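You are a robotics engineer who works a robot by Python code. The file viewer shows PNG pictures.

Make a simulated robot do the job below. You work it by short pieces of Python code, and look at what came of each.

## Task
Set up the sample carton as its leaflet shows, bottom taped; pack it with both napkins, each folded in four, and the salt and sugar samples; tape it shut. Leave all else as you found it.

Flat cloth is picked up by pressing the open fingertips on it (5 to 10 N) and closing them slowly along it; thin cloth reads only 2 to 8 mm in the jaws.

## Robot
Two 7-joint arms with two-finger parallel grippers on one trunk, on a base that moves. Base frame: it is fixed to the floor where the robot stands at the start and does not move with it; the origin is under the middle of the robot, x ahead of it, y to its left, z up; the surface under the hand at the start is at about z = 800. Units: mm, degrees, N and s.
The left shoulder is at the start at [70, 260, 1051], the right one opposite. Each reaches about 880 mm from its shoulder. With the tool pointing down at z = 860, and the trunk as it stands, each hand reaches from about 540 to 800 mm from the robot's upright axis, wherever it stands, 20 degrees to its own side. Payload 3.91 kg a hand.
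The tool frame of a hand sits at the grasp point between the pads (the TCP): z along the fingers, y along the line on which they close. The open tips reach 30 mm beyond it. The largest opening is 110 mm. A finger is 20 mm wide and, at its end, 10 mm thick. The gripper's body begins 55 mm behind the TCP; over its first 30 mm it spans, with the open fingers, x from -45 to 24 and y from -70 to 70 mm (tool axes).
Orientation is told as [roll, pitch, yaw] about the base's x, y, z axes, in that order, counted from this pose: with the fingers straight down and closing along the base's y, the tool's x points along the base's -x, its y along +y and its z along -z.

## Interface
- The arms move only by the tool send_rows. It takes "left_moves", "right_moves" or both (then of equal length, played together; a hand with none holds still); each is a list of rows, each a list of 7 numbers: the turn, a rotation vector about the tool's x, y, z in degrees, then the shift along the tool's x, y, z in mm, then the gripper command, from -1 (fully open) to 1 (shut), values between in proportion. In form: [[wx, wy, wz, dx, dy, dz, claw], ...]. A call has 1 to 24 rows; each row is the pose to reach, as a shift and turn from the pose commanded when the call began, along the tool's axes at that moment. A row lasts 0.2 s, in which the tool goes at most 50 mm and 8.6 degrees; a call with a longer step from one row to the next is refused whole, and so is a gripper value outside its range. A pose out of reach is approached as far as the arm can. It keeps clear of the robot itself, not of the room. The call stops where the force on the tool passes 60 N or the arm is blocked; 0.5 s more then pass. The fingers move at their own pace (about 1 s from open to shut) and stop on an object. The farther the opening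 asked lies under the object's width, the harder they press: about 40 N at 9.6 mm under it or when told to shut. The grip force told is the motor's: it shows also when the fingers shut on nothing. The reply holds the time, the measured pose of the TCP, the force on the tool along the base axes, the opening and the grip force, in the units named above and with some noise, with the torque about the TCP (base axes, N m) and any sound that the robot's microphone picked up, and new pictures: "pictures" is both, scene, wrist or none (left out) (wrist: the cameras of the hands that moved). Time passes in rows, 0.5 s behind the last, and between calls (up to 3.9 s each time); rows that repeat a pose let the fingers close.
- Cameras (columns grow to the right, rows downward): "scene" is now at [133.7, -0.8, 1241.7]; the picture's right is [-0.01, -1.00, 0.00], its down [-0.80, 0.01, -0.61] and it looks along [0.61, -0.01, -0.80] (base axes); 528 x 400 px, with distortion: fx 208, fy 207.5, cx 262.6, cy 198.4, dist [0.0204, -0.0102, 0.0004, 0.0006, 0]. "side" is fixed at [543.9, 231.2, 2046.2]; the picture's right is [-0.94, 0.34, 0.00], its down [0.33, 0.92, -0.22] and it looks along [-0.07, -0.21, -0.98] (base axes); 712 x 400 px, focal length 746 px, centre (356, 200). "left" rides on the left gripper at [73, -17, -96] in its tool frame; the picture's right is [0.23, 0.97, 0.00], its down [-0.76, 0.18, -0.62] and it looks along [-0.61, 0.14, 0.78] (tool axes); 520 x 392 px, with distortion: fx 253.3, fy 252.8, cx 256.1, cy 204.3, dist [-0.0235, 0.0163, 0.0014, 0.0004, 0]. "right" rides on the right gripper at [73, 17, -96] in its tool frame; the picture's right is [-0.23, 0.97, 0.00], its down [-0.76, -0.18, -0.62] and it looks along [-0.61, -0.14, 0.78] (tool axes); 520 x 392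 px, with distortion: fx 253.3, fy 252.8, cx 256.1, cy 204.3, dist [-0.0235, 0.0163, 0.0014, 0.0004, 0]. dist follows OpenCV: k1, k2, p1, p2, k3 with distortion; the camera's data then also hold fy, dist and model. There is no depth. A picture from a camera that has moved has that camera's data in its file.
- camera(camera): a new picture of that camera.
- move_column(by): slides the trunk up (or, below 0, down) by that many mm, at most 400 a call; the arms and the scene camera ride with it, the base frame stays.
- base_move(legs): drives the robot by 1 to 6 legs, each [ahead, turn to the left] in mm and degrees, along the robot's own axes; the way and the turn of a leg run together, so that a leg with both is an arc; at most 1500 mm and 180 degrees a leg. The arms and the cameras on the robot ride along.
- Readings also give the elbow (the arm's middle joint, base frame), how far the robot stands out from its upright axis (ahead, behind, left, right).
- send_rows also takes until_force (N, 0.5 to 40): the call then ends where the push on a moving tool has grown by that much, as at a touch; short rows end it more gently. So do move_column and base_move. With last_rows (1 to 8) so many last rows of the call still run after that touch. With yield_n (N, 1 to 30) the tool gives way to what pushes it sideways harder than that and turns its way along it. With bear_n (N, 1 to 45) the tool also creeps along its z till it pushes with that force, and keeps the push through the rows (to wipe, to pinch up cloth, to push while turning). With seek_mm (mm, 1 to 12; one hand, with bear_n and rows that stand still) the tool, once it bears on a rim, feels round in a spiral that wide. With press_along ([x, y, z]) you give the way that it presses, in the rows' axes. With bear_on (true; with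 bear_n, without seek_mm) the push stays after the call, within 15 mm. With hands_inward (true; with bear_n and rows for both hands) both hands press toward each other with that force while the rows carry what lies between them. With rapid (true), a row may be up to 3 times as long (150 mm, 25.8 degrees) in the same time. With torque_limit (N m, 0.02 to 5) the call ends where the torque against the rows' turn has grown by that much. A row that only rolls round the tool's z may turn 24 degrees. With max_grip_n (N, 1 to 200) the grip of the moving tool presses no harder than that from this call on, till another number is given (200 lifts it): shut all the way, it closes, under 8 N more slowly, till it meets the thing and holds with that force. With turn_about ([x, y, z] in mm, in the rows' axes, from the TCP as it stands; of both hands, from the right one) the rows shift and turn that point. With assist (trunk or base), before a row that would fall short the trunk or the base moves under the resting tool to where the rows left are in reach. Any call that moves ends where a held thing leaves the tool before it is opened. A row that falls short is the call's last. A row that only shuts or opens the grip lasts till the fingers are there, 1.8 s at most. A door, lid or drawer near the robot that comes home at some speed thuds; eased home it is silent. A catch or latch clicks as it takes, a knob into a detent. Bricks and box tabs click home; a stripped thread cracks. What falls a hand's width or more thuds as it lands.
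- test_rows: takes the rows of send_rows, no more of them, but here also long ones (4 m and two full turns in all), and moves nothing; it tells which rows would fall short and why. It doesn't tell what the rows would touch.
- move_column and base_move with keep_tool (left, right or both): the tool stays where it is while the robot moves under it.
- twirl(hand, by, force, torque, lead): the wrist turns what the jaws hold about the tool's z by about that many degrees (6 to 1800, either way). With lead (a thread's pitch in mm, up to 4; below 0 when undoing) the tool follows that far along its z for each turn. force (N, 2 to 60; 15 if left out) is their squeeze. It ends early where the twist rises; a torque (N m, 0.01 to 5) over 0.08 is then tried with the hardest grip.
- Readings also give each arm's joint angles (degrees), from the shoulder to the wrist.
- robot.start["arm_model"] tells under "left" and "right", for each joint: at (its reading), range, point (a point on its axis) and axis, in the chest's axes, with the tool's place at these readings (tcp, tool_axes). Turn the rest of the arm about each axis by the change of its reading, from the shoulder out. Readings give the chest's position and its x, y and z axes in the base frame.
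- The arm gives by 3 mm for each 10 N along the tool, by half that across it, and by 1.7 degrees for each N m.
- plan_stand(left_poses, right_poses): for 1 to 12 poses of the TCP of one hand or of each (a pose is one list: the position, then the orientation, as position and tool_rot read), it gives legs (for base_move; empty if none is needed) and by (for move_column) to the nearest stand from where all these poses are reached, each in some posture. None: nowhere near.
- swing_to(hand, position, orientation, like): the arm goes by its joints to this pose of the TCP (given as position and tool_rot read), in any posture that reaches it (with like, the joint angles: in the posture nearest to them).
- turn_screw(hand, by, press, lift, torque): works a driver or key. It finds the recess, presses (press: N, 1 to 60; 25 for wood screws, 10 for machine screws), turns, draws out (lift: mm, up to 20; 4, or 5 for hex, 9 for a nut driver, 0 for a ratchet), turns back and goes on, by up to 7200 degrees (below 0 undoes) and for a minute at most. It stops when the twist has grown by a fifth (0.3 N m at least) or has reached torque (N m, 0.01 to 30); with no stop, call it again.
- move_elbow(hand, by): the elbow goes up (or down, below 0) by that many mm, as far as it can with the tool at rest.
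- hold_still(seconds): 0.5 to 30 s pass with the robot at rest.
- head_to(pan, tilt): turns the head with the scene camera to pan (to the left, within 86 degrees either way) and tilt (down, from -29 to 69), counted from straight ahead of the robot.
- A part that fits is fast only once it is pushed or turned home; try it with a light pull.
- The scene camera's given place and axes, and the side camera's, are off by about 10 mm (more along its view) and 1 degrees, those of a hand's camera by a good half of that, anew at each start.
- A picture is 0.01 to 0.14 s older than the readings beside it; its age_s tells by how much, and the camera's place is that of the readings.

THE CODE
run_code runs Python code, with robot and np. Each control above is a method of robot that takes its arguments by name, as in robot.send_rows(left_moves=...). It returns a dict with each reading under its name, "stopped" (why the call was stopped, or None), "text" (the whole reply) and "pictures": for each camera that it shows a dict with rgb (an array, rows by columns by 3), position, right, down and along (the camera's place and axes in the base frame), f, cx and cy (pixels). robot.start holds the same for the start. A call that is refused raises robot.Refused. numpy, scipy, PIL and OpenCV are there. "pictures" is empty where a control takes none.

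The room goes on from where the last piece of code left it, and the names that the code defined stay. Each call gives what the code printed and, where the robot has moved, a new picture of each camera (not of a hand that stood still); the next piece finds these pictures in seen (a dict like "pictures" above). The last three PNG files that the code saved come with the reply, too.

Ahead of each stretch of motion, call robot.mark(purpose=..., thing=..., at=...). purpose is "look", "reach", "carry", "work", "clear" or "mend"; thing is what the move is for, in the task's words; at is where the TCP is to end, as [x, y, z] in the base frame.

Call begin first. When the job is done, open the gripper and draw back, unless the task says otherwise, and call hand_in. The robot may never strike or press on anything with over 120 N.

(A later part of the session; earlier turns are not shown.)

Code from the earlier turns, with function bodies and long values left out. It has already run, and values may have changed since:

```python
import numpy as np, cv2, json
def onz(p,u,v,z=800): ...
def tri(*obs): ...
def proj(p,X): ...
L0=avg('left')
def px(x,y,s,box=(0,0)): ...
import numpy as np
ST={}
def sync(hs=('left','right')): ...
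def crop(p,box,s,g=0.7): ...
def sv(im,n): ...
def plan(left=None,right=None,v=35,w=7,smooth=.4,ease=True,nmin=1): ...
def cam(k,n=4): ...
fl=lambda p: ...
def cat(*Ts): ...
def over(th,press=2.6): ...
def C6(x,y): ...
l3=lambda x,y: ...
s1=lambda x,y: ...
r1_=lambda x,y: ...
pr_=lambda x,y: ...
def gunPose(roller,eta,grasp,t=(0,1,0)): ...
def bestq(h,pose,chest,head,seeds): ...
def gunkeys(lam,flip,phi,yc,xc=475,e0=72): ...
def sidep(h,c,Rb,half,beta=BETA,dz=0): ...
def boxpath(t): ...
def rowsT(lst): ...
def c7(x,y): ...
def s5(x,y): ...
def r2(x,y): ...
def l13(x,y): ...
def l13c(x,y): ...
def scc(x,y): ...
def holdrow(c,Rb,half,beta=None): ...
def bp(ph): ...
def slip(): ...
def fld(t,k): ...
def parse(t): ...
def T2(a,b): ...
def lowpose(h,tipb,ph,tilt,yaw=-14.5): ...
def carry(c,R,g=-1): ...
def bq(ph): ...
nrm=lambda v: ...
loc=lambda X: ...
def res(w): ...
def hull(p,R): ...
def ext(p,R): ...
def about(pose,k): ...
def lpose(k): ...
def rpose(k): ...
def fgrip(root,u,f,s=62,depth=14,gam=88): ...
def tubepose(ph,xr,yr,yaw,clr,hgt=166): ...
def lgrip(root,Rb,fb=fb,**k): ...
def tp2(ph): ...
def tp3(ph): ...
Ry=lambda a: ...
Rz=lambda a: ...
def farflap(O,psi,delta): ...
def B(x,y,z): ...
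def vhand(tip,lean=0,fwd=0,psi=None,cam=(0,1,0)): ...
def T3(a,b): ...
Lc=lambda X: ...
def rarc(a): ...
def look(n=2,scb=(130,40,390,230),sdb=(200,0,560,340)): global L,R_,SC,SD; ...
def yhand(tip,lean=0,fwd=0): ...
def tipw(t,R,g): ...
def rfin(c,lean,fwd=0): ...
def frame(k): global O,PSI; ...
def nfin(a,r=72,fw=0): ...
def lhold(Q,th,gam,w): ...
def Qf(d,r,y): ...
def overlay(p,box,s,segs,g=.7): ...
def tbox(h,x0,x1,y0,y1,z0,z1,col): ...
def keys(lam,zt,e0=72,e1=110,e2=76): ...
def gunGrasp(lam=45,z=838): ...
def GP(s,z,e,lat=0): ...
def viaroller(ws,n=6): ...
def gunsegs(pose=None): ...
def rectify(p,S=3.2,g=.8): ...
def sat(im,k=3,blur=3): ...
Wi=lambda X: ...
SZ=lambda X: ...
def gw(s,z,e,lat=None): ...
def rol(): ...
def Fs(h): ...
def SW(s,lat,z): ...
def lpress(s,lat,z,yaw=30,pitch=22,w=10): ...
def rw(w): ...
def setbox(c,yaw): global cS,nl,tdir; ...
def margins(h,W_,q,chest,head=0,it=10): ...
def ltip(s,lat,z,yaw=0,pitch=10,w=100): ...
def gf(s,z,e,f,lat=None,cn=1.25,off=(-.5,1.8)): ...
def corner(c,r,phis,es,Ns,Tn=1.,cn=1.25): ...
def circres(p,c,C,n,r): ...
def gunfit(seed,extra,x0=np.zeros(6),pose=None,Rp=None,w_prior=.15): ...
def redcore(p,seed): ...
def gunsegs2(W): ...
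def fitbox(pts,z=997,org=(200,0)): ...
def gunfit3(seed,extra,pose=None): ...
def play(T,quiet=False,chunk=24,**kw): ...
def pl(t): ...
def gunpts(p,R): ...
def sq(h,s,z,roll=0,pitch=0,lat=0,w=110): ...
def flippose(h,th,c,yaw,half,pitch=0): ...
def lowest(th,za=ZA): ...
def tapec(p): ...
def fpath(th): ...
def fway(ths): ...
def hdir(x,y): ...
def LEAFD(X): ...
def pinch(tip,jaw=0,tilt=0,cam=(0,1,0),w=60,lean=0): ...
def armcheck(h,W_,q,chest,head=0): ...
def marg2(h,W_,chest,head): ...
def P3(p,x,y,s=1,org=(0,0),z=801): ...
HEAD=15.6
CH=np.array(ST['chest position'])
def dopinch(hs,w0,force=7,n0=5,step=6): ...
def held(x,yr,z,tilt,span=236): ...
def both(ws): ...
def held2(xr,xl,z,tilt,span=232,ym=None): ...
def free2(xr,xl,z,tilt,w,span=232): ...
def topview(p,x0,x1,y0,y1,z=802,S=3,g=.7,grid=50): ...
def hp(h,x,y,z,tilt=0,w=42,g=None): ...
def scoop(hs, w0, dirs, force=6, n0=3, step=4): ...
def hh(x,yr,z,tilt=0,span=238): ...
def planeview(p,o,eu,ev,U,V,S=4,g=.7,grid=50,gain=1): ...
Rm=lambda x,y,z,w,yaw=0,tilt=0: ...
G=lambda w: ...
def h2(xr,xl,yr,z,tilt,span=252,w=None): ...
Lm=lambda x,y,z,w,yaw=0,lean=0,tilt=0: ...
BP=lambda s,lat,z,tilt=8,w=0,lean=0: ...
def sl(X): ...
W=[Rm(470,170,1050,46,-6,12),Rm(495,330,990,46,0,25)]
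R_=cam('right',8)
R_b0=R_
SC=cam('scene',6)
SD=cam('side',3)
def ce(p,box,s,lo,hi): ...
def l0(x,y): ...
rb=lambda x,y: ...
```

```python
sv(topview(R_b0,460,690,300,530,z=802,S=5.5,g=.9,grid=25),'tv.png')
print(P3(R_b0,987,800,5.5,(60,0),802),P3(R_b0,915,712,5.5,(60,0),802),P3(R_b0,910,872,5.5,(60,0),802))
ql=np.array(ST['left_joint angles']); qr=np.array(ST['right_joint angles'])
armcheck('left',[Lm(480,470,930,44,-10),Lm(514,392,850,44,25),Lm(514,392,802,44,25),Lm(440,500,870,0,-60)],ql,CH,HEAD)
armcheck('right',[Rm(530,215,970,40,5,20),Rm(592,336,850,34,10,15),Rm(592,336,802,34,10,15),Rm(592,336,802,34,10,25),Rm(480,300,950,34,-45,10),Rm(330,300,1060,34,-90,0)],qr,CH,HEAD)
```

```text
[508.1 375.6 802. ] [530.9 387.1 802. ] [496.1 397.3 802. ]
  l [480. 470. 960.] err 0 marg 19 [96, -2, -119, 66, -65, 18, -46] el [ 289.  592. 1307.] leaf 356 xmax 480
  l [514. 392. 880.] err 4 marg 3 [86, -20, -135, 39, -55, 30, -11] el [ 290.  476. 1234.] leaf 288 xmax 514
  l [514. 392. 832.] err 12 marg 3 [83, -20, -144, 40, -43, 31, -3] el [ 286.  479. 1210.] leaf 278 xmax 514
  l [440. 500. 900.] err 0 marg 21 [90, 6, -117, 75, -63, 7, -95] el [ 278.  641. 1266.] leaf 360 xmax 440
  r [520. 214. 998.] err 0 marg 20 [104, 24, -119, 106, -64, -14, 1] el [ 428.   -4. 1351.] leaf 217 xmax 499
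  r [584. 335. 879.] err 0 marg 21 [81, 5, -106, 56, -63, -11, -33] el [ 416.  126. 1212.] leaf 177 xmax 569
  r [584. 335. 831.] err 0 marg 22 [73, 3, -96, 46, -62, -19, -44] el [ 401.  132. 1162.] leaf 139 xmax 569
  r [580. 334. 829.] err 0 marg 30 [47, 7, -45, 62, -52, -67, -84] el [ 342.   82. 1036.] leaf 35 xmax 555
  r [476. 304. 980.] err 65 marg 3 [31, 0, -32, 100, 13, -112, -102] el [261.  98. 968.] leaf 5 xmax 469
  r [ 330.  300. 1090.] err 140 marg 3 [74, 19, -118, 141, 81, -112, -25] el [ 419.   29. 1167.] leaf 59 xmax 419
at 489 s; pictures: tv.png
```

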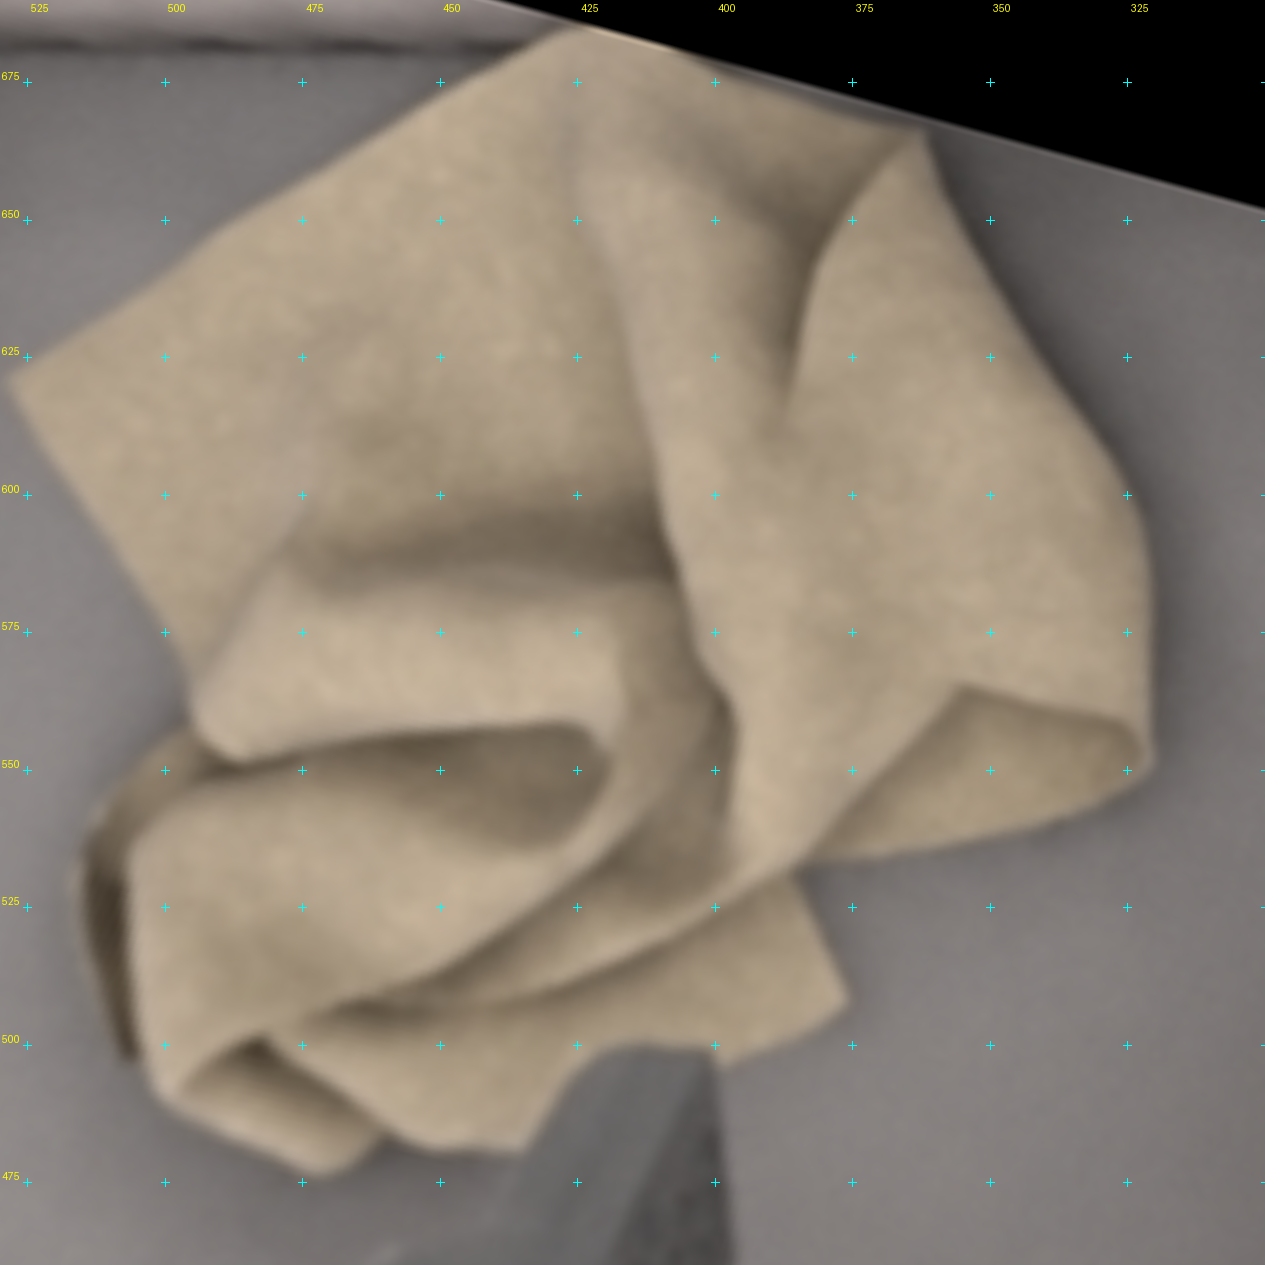

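```python
Wl=[Lm(470,480,930,42,-10,0,8),Lm(508,405,860,40,24,0,17),Lm(515.5,395.5,811,40,27,0,17)]
Wr=[Rm(520,240,980,36,4,18),Rm(540,205,960,34,8,14),Rm(545,200,950,34,8,14)]
armcheck('left',Wl+[Lm(515.5,395.5,802,40,27,0,17)],ql,CH,HEAD); armcheck('right',Wr,qr,CH,HEAD)
robot.mark(purpose='reach',thing='beige napkin',at=fl(Wl[-1][0]))
r=play(plan(left=Wl,right=Wr,v=32,w=8))
L=cam('left',4); sv(topview(L,460,570,340,460,z=802,S=8,g=.9,grid=25),'tv.png')
```

```text
l [466. 481. 960.] err 0 marg 22 [96, 7, -115, 81, -62, 4, -40] el [ 276.  645. 1307.] leaf 351 xmax 458
  l [500. 401. 889.] err 0 marg 14 [83, -9, -109, 61, -67, -14, -11] el [ 291.  541. 1223.] leaf 266 xmax 484
  l [508. 392. 840.] err 0 marg 12 [47, -11, -39, 51, -56, -80, -75] el [ 217.  515. 1048.] leaf 266 xmax 492
  l [508. 392. 831.] err 0 marg 12 [48, -11, -42, 50, -54, -77, -75] el [ 218.  517. 1049.] leaf 268 xmax 492
  r [ 511.  239. 1009.] err 0 marg 19 [106, 20, -119, 105, -65, -9, 5] el [ 426.   23. 1364.] leaf 221 xmax 492
  r [533. 204. 989.] err 0 marg 20 [102, 26, -117, 100, -64, -7, -10] el [ 429.  -17. 1338.] leaf 240 xmax 518
  r [538. 199. 979.] err 0 marg 20 [100, 27, -117, 98, -64, -8, -12] el [ 430.  -21. 1328.] leaf 242 xmax 523
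NOTE ['stops so far: 1, the hardest at 67 N']
stopped: None | clock 492.5
L [507.6, 391.7, 834.7] [-0.3, 16.5, -153.2] F [0.7, 0.2, 0.0] M [-0.02, 0.09, 0.02] w 40.5 0.1 q [77, -15, -116, 45, -61, -10, -14]
R [538.9, 199.1, 976.4] [0.1, 14.0, -172.0] F [0.1, 0.0, 0.3] M [0.0, 0.02, 0.0] w 35.8 0.1 q [103, 25, -123, 98, -59, -6, -11]
at 492 s; pictures: scene, right, left, side, tv.png
```

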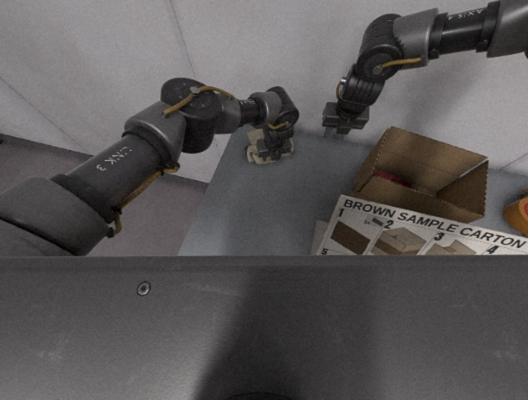

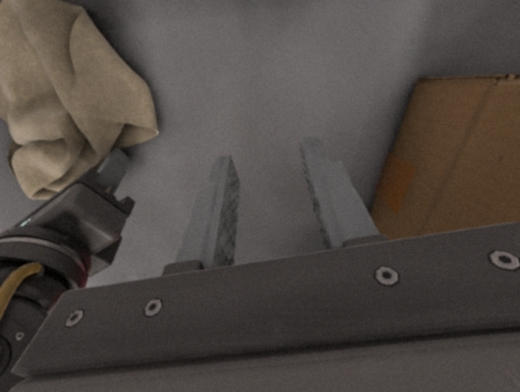

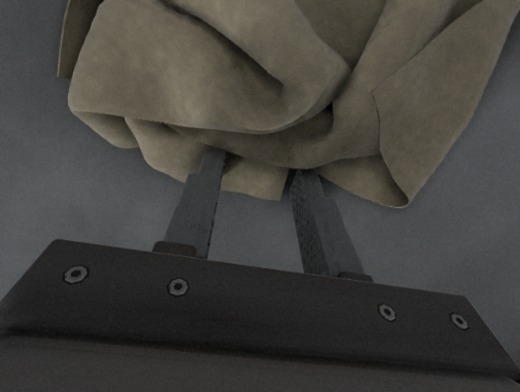

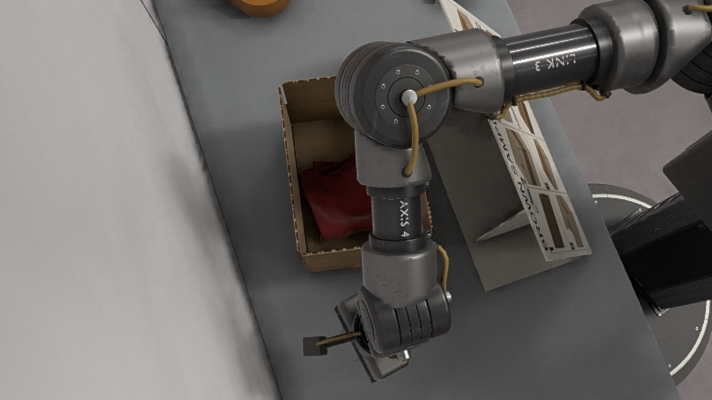

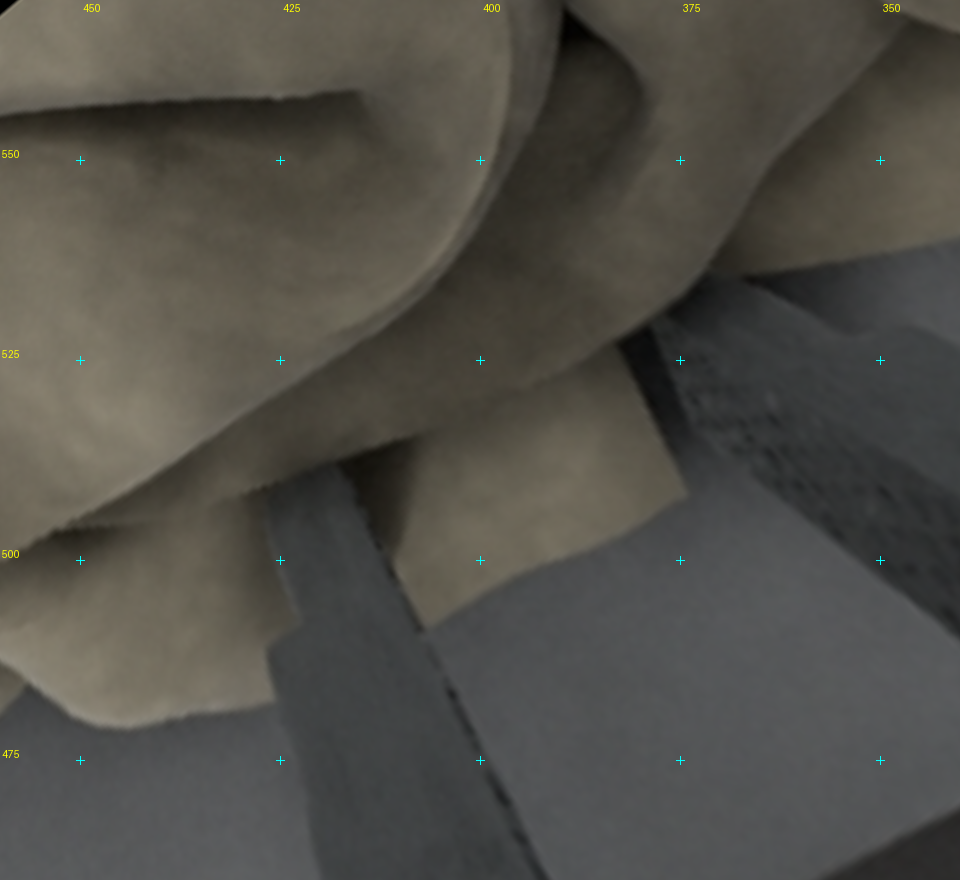

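```python
L_b1=L; R_b1=cam('right',4)
print(tri((L_b1,373,92),(L0,*l0(655,568))))
robot.mark(purpose='work',thing='beige napkin',at=[500,408,830])
r=scoop(['left'],40,{'left':(-0.454,0.891,0)},force=6)
sync(['left'])
L=cam('left',4); sv(crop(L,(100,0,480,260),4,.7),'l.png'); sv(crop(R_b1,(0,0,200,200),6,.7),'r.png')
```

```text
(array([570.1, 395.4, 856.6]), [1.9, 1.9])
NOTE ['left_mean force: [0.98, -0.77, 6.76]', 'right_mean force: [0.21, 0.1, 0.27]', 'stops so far: 1, the hardest at 67 N']
stopped: None | clock 495.5
L [500.9, 408.0, 832.6] [-0.2, 16.8, -153.0] F [0.6, -0.6, 5.4] M [-0.09, 0.08, 0.0] w 1.9 35.1 q [77, -12, -115, 51, -61, -13, -12]
at 496 s; pictures: scene, left, side, l.png, r.png
```

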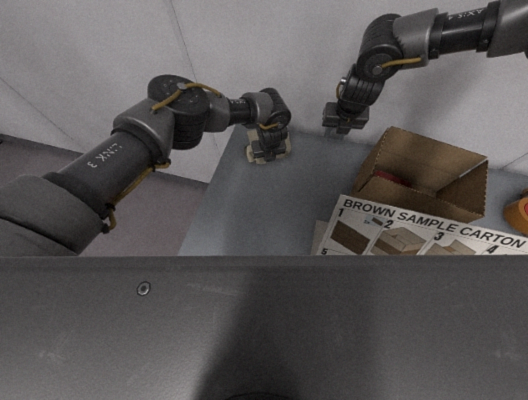

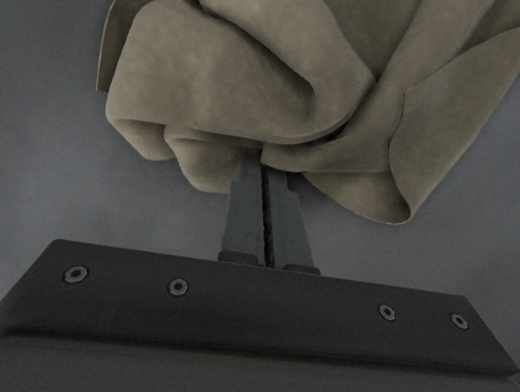

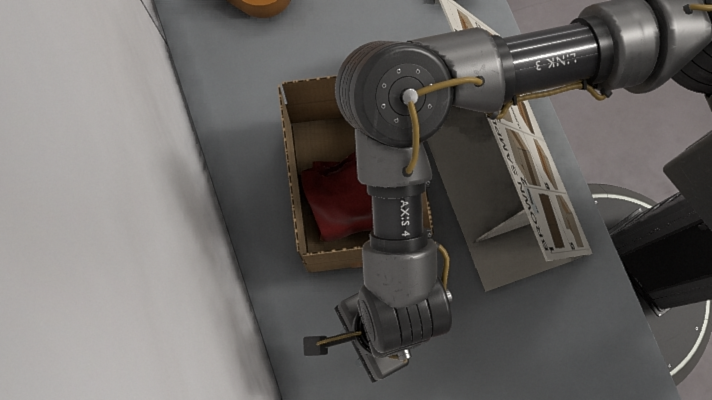

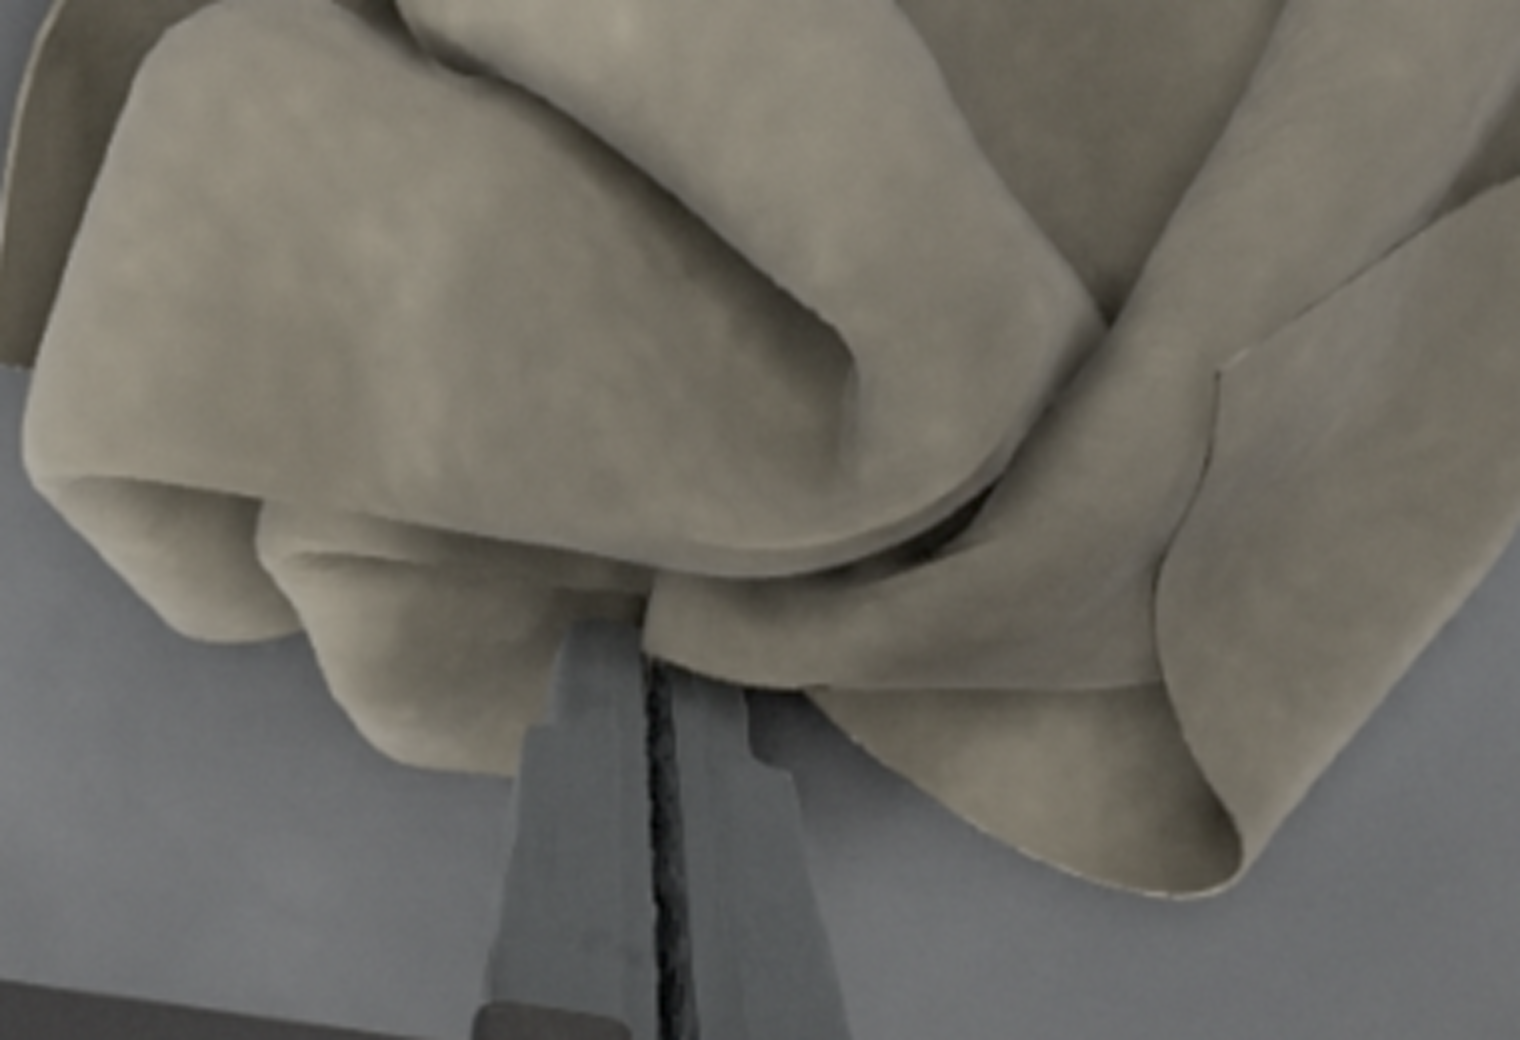

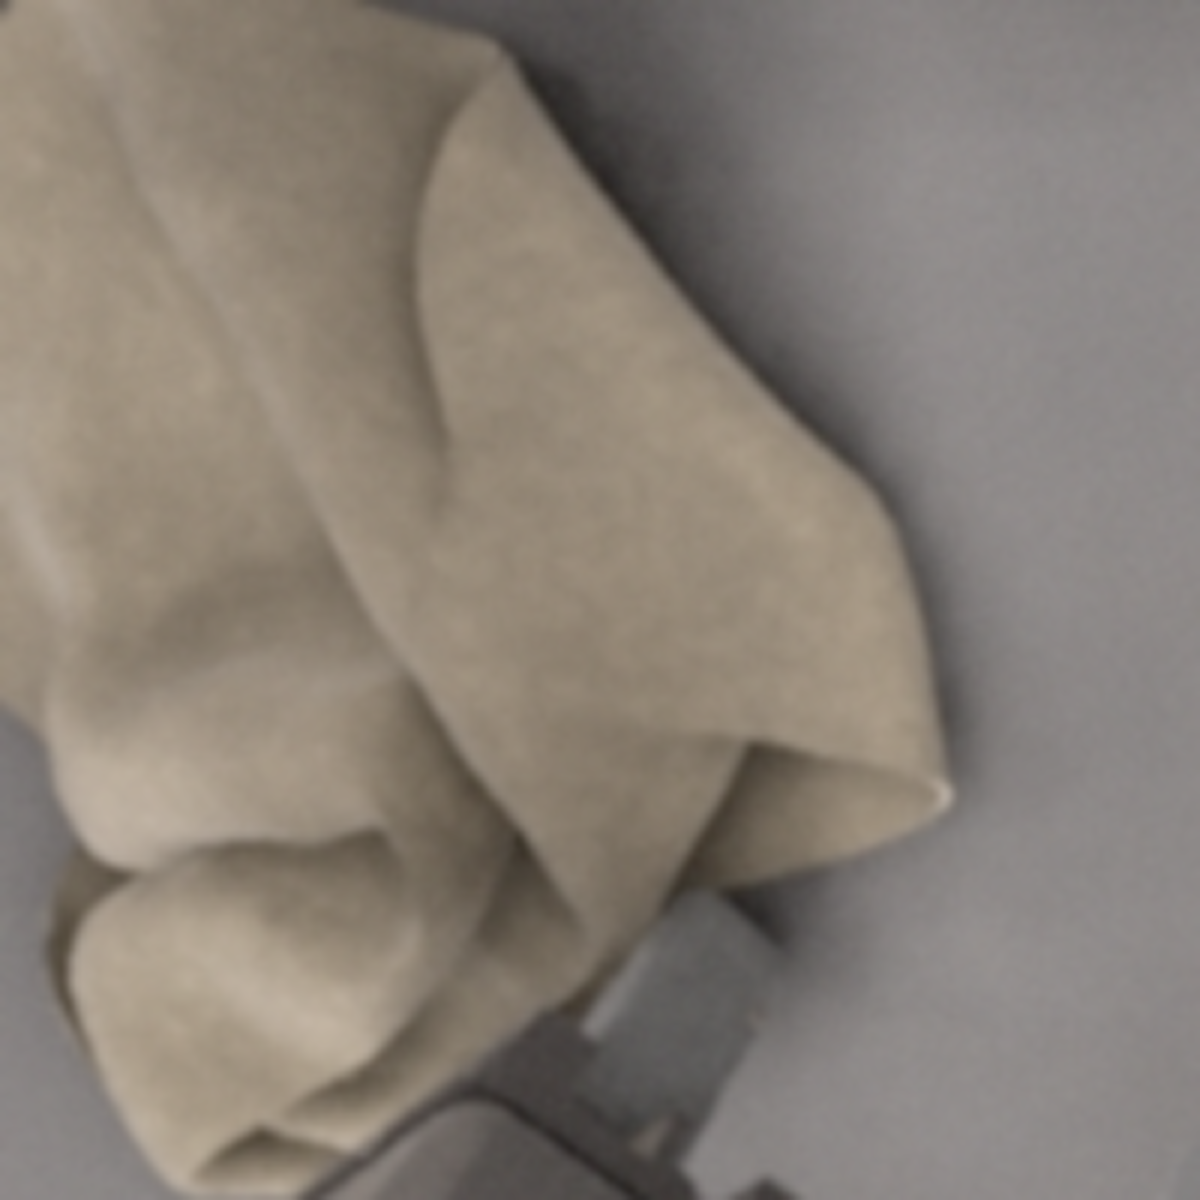

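```python
Wl=[G(Lm(490,412,815,0,22,0,15)),G(Lm(450,445,835,0,-10,0,8)),G(Lm(415,495,850,0,-50,0,0))]
Wr=[Rm(548,215,950,34,8,14),Rm(555,260,930,34,8,14),Rm(560,305,900,34,8,14)]
robot.mark(purpose='work',thing='beige napkin',at=[415,495,880])
r=play(plan(left=Wl,right=Wr,v=22,w=7))
look(scb=(200,100,330,210))
sv(crop(SC,(200,100,330,210),10,.8),'sc.png'); sv(crop(R_,(0,0,400,300),3.8,.9),'r.png'); sv(crop(L,(60,0,460,300),3.5,.7),'l.png')
```

```text
NOTE ['stops so far: 1, the hardest at 67 N']
stopped: None | clock 498.8
L [414.8, 495.9, 878.1] [0.3, -0.1, 130.0] F [0.3, 0.1, 0.0] M [0.0, 0.03, 0.04] w 1.9 34.7 q [92, 5, -127, 82, -53, 8, -77]
R [553.8, 304.3, 926.6] [0.1, 14.0, -171.9] F [0.2, 0.0, 0.4] M [-0.01, 0.02, 0.0] w 35.8 0.1 q [95, 8, -123, 78, -57, -2, -11]
at 499 s; pictures: scene, right, left, side, sc.png, r.png, l.png
```

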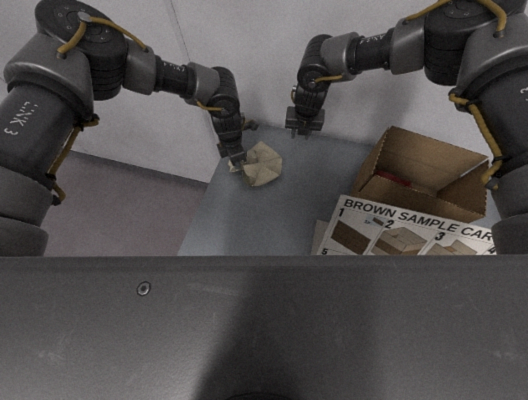

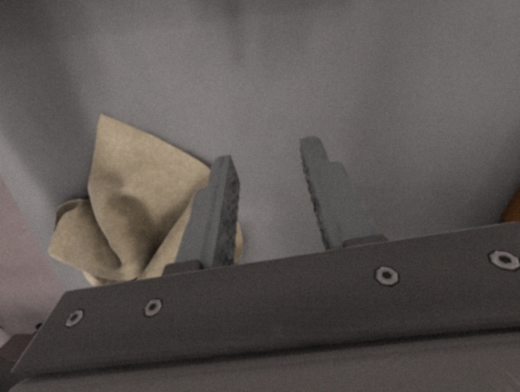

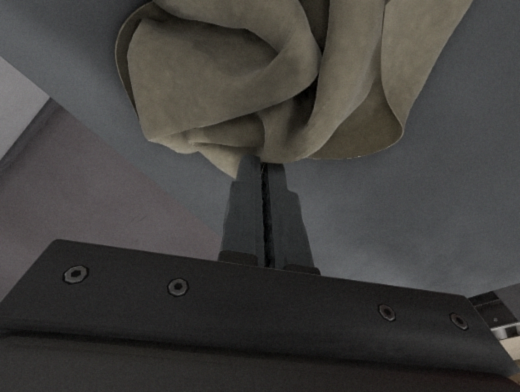

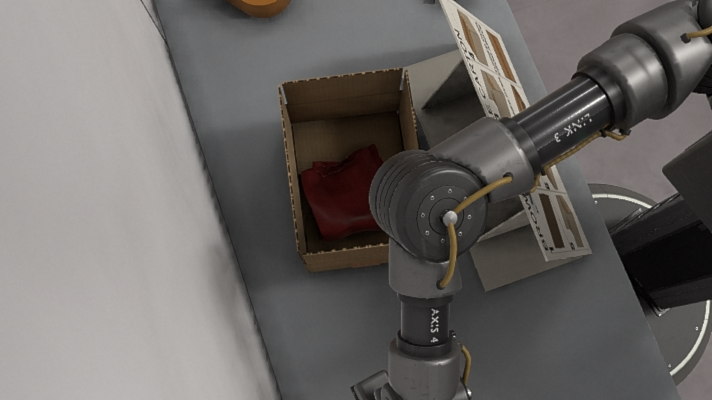

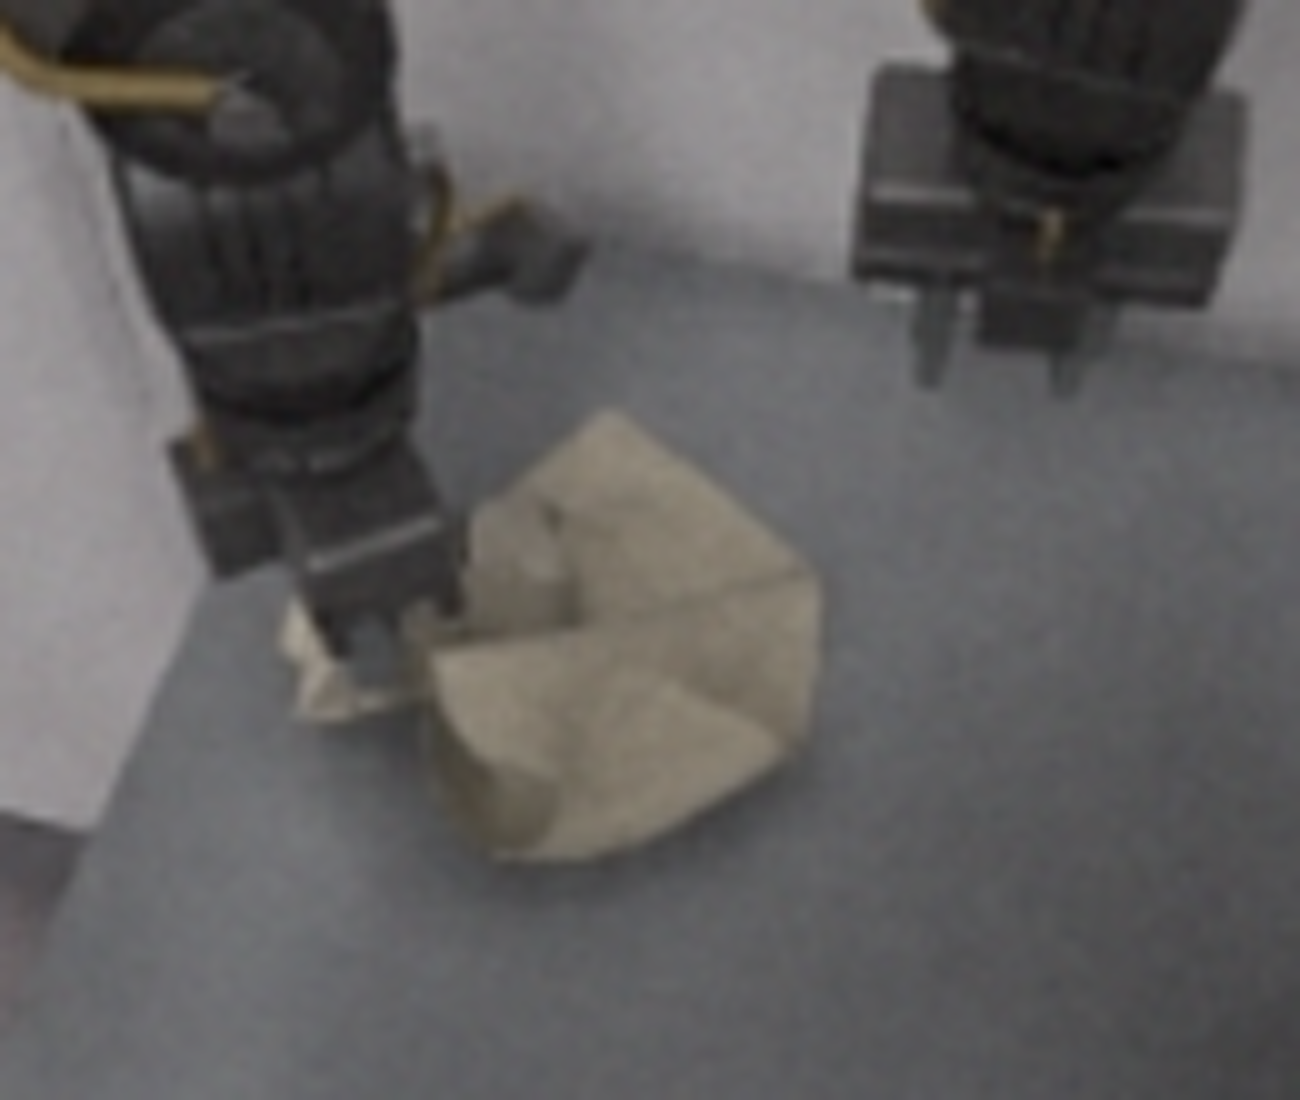

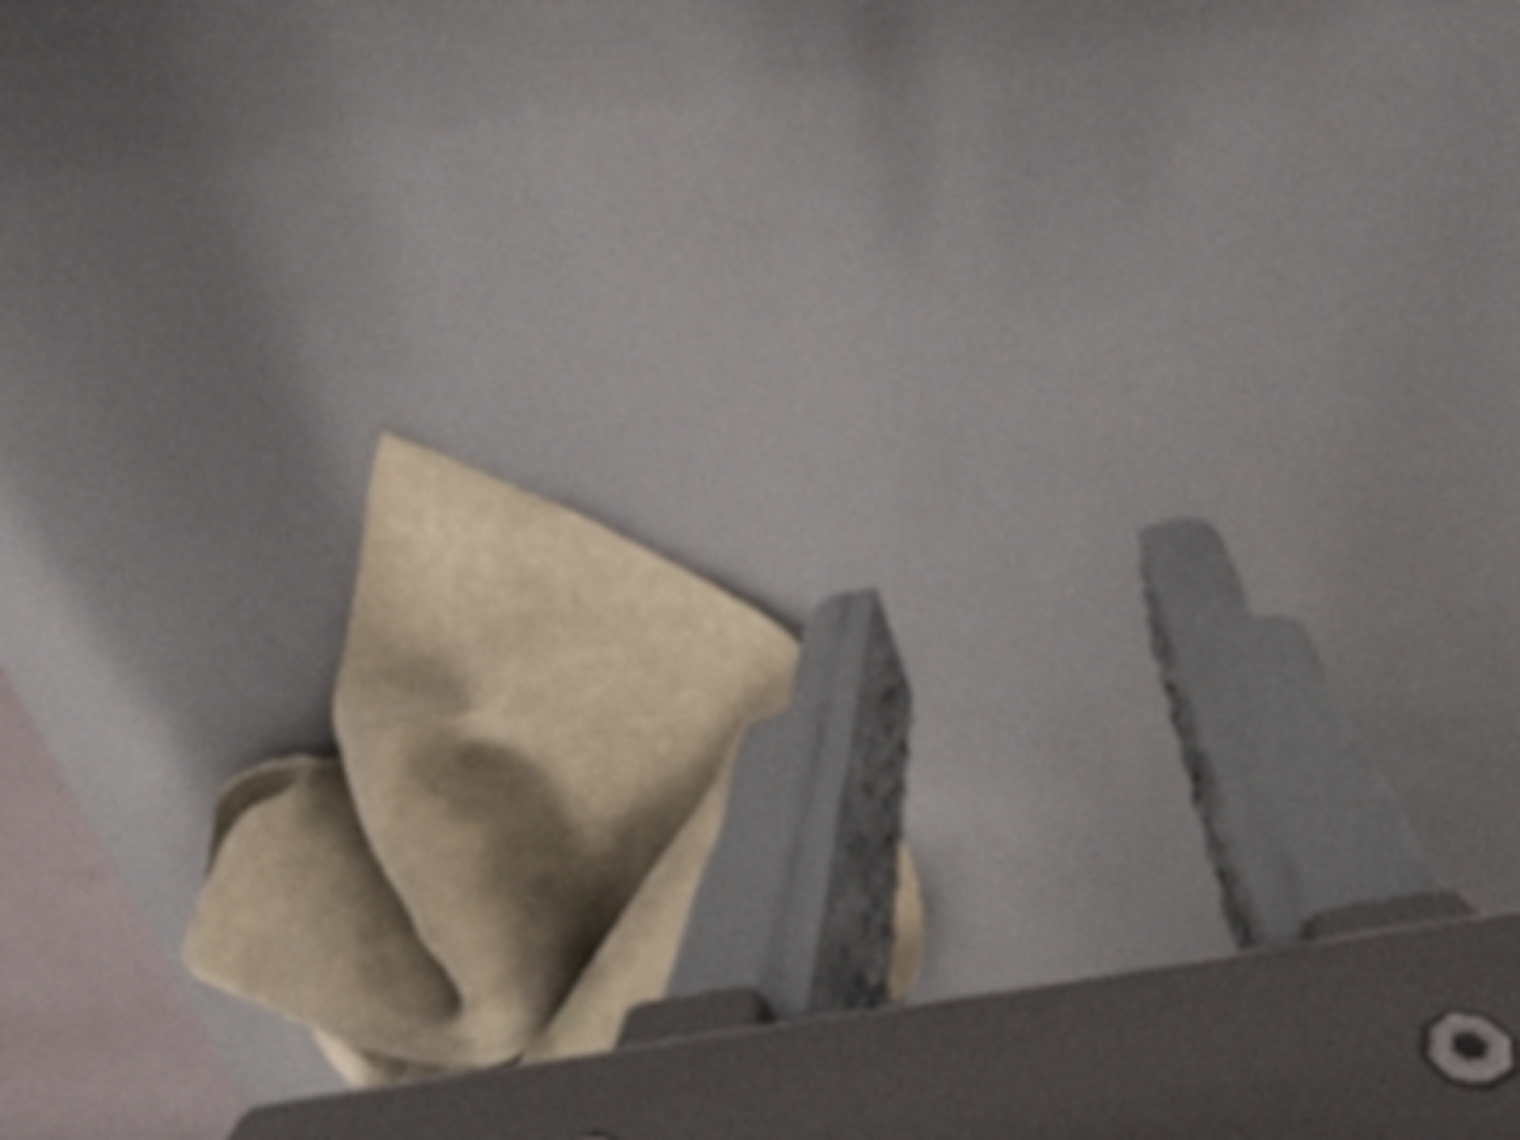

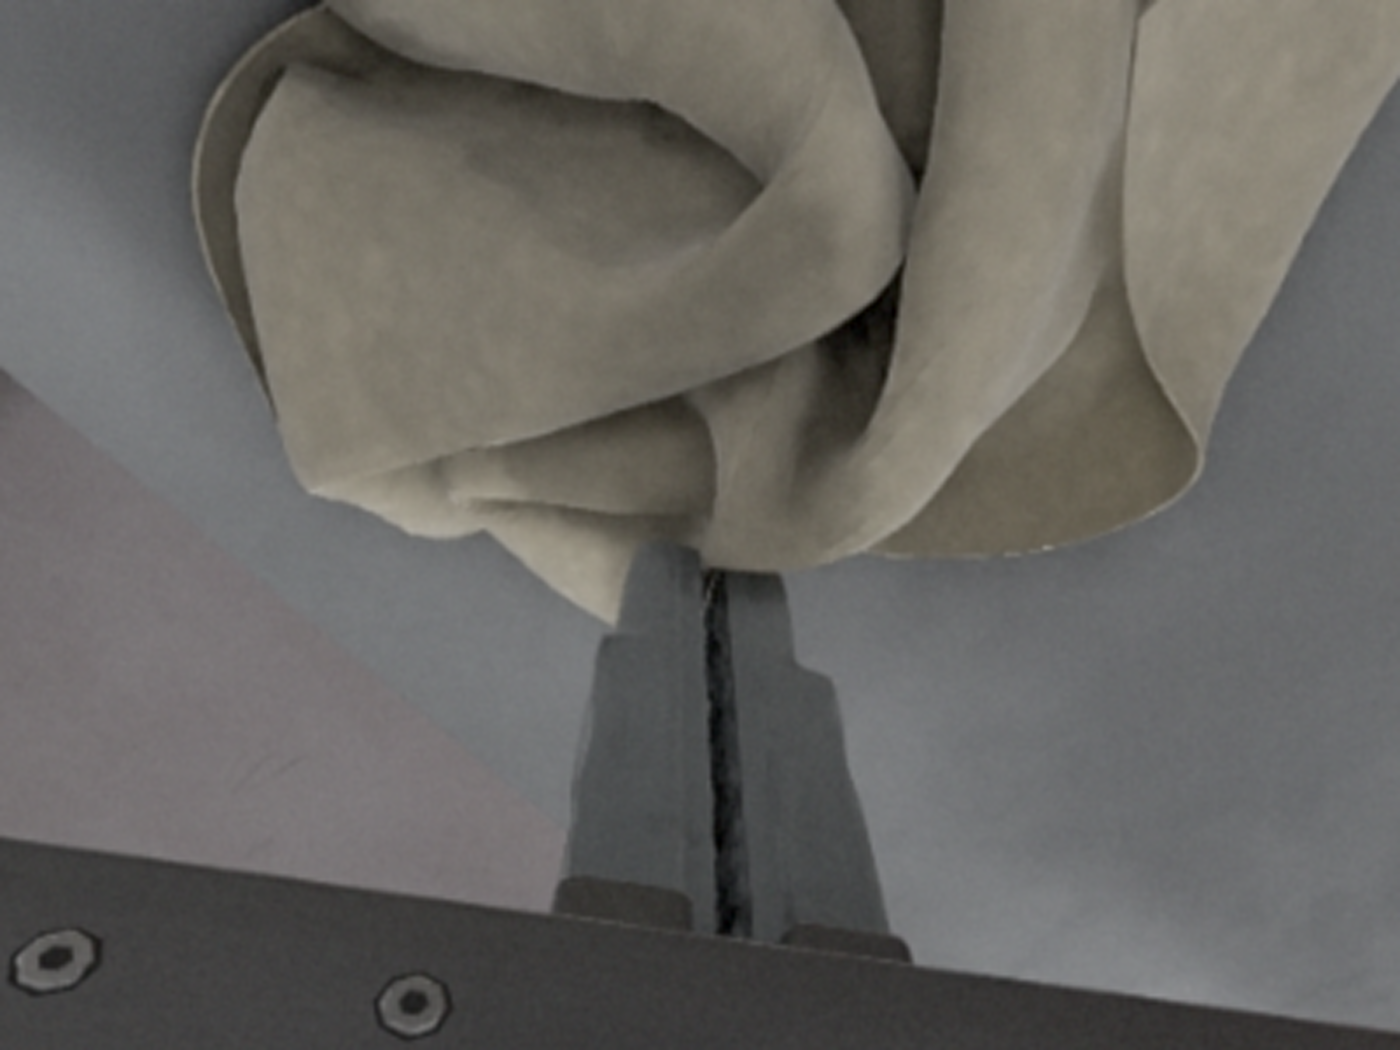

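```python
SC=cam('scene',8); L=cam('left',4); R_=cam('right',4); SD=cam('side',4)
sv(topview(SC,350,600,310,560,z=803,S=5,g=.9),'tv.png')
sv(crop(L,(260,0,520,200),5.5,.8),'l.png')
print(tri((SC,*px(608,408,10,(200,100))),(R_,*px(384,432,3.8))))
sv(crop(SD,(330,340,500,400),8,.8),'sd.png')
```

```text
(array([590.8, 457.5, 799.8]), [0.0, 0.0])
at 499 s; pictures: tv.png, l.png, sd.png
```

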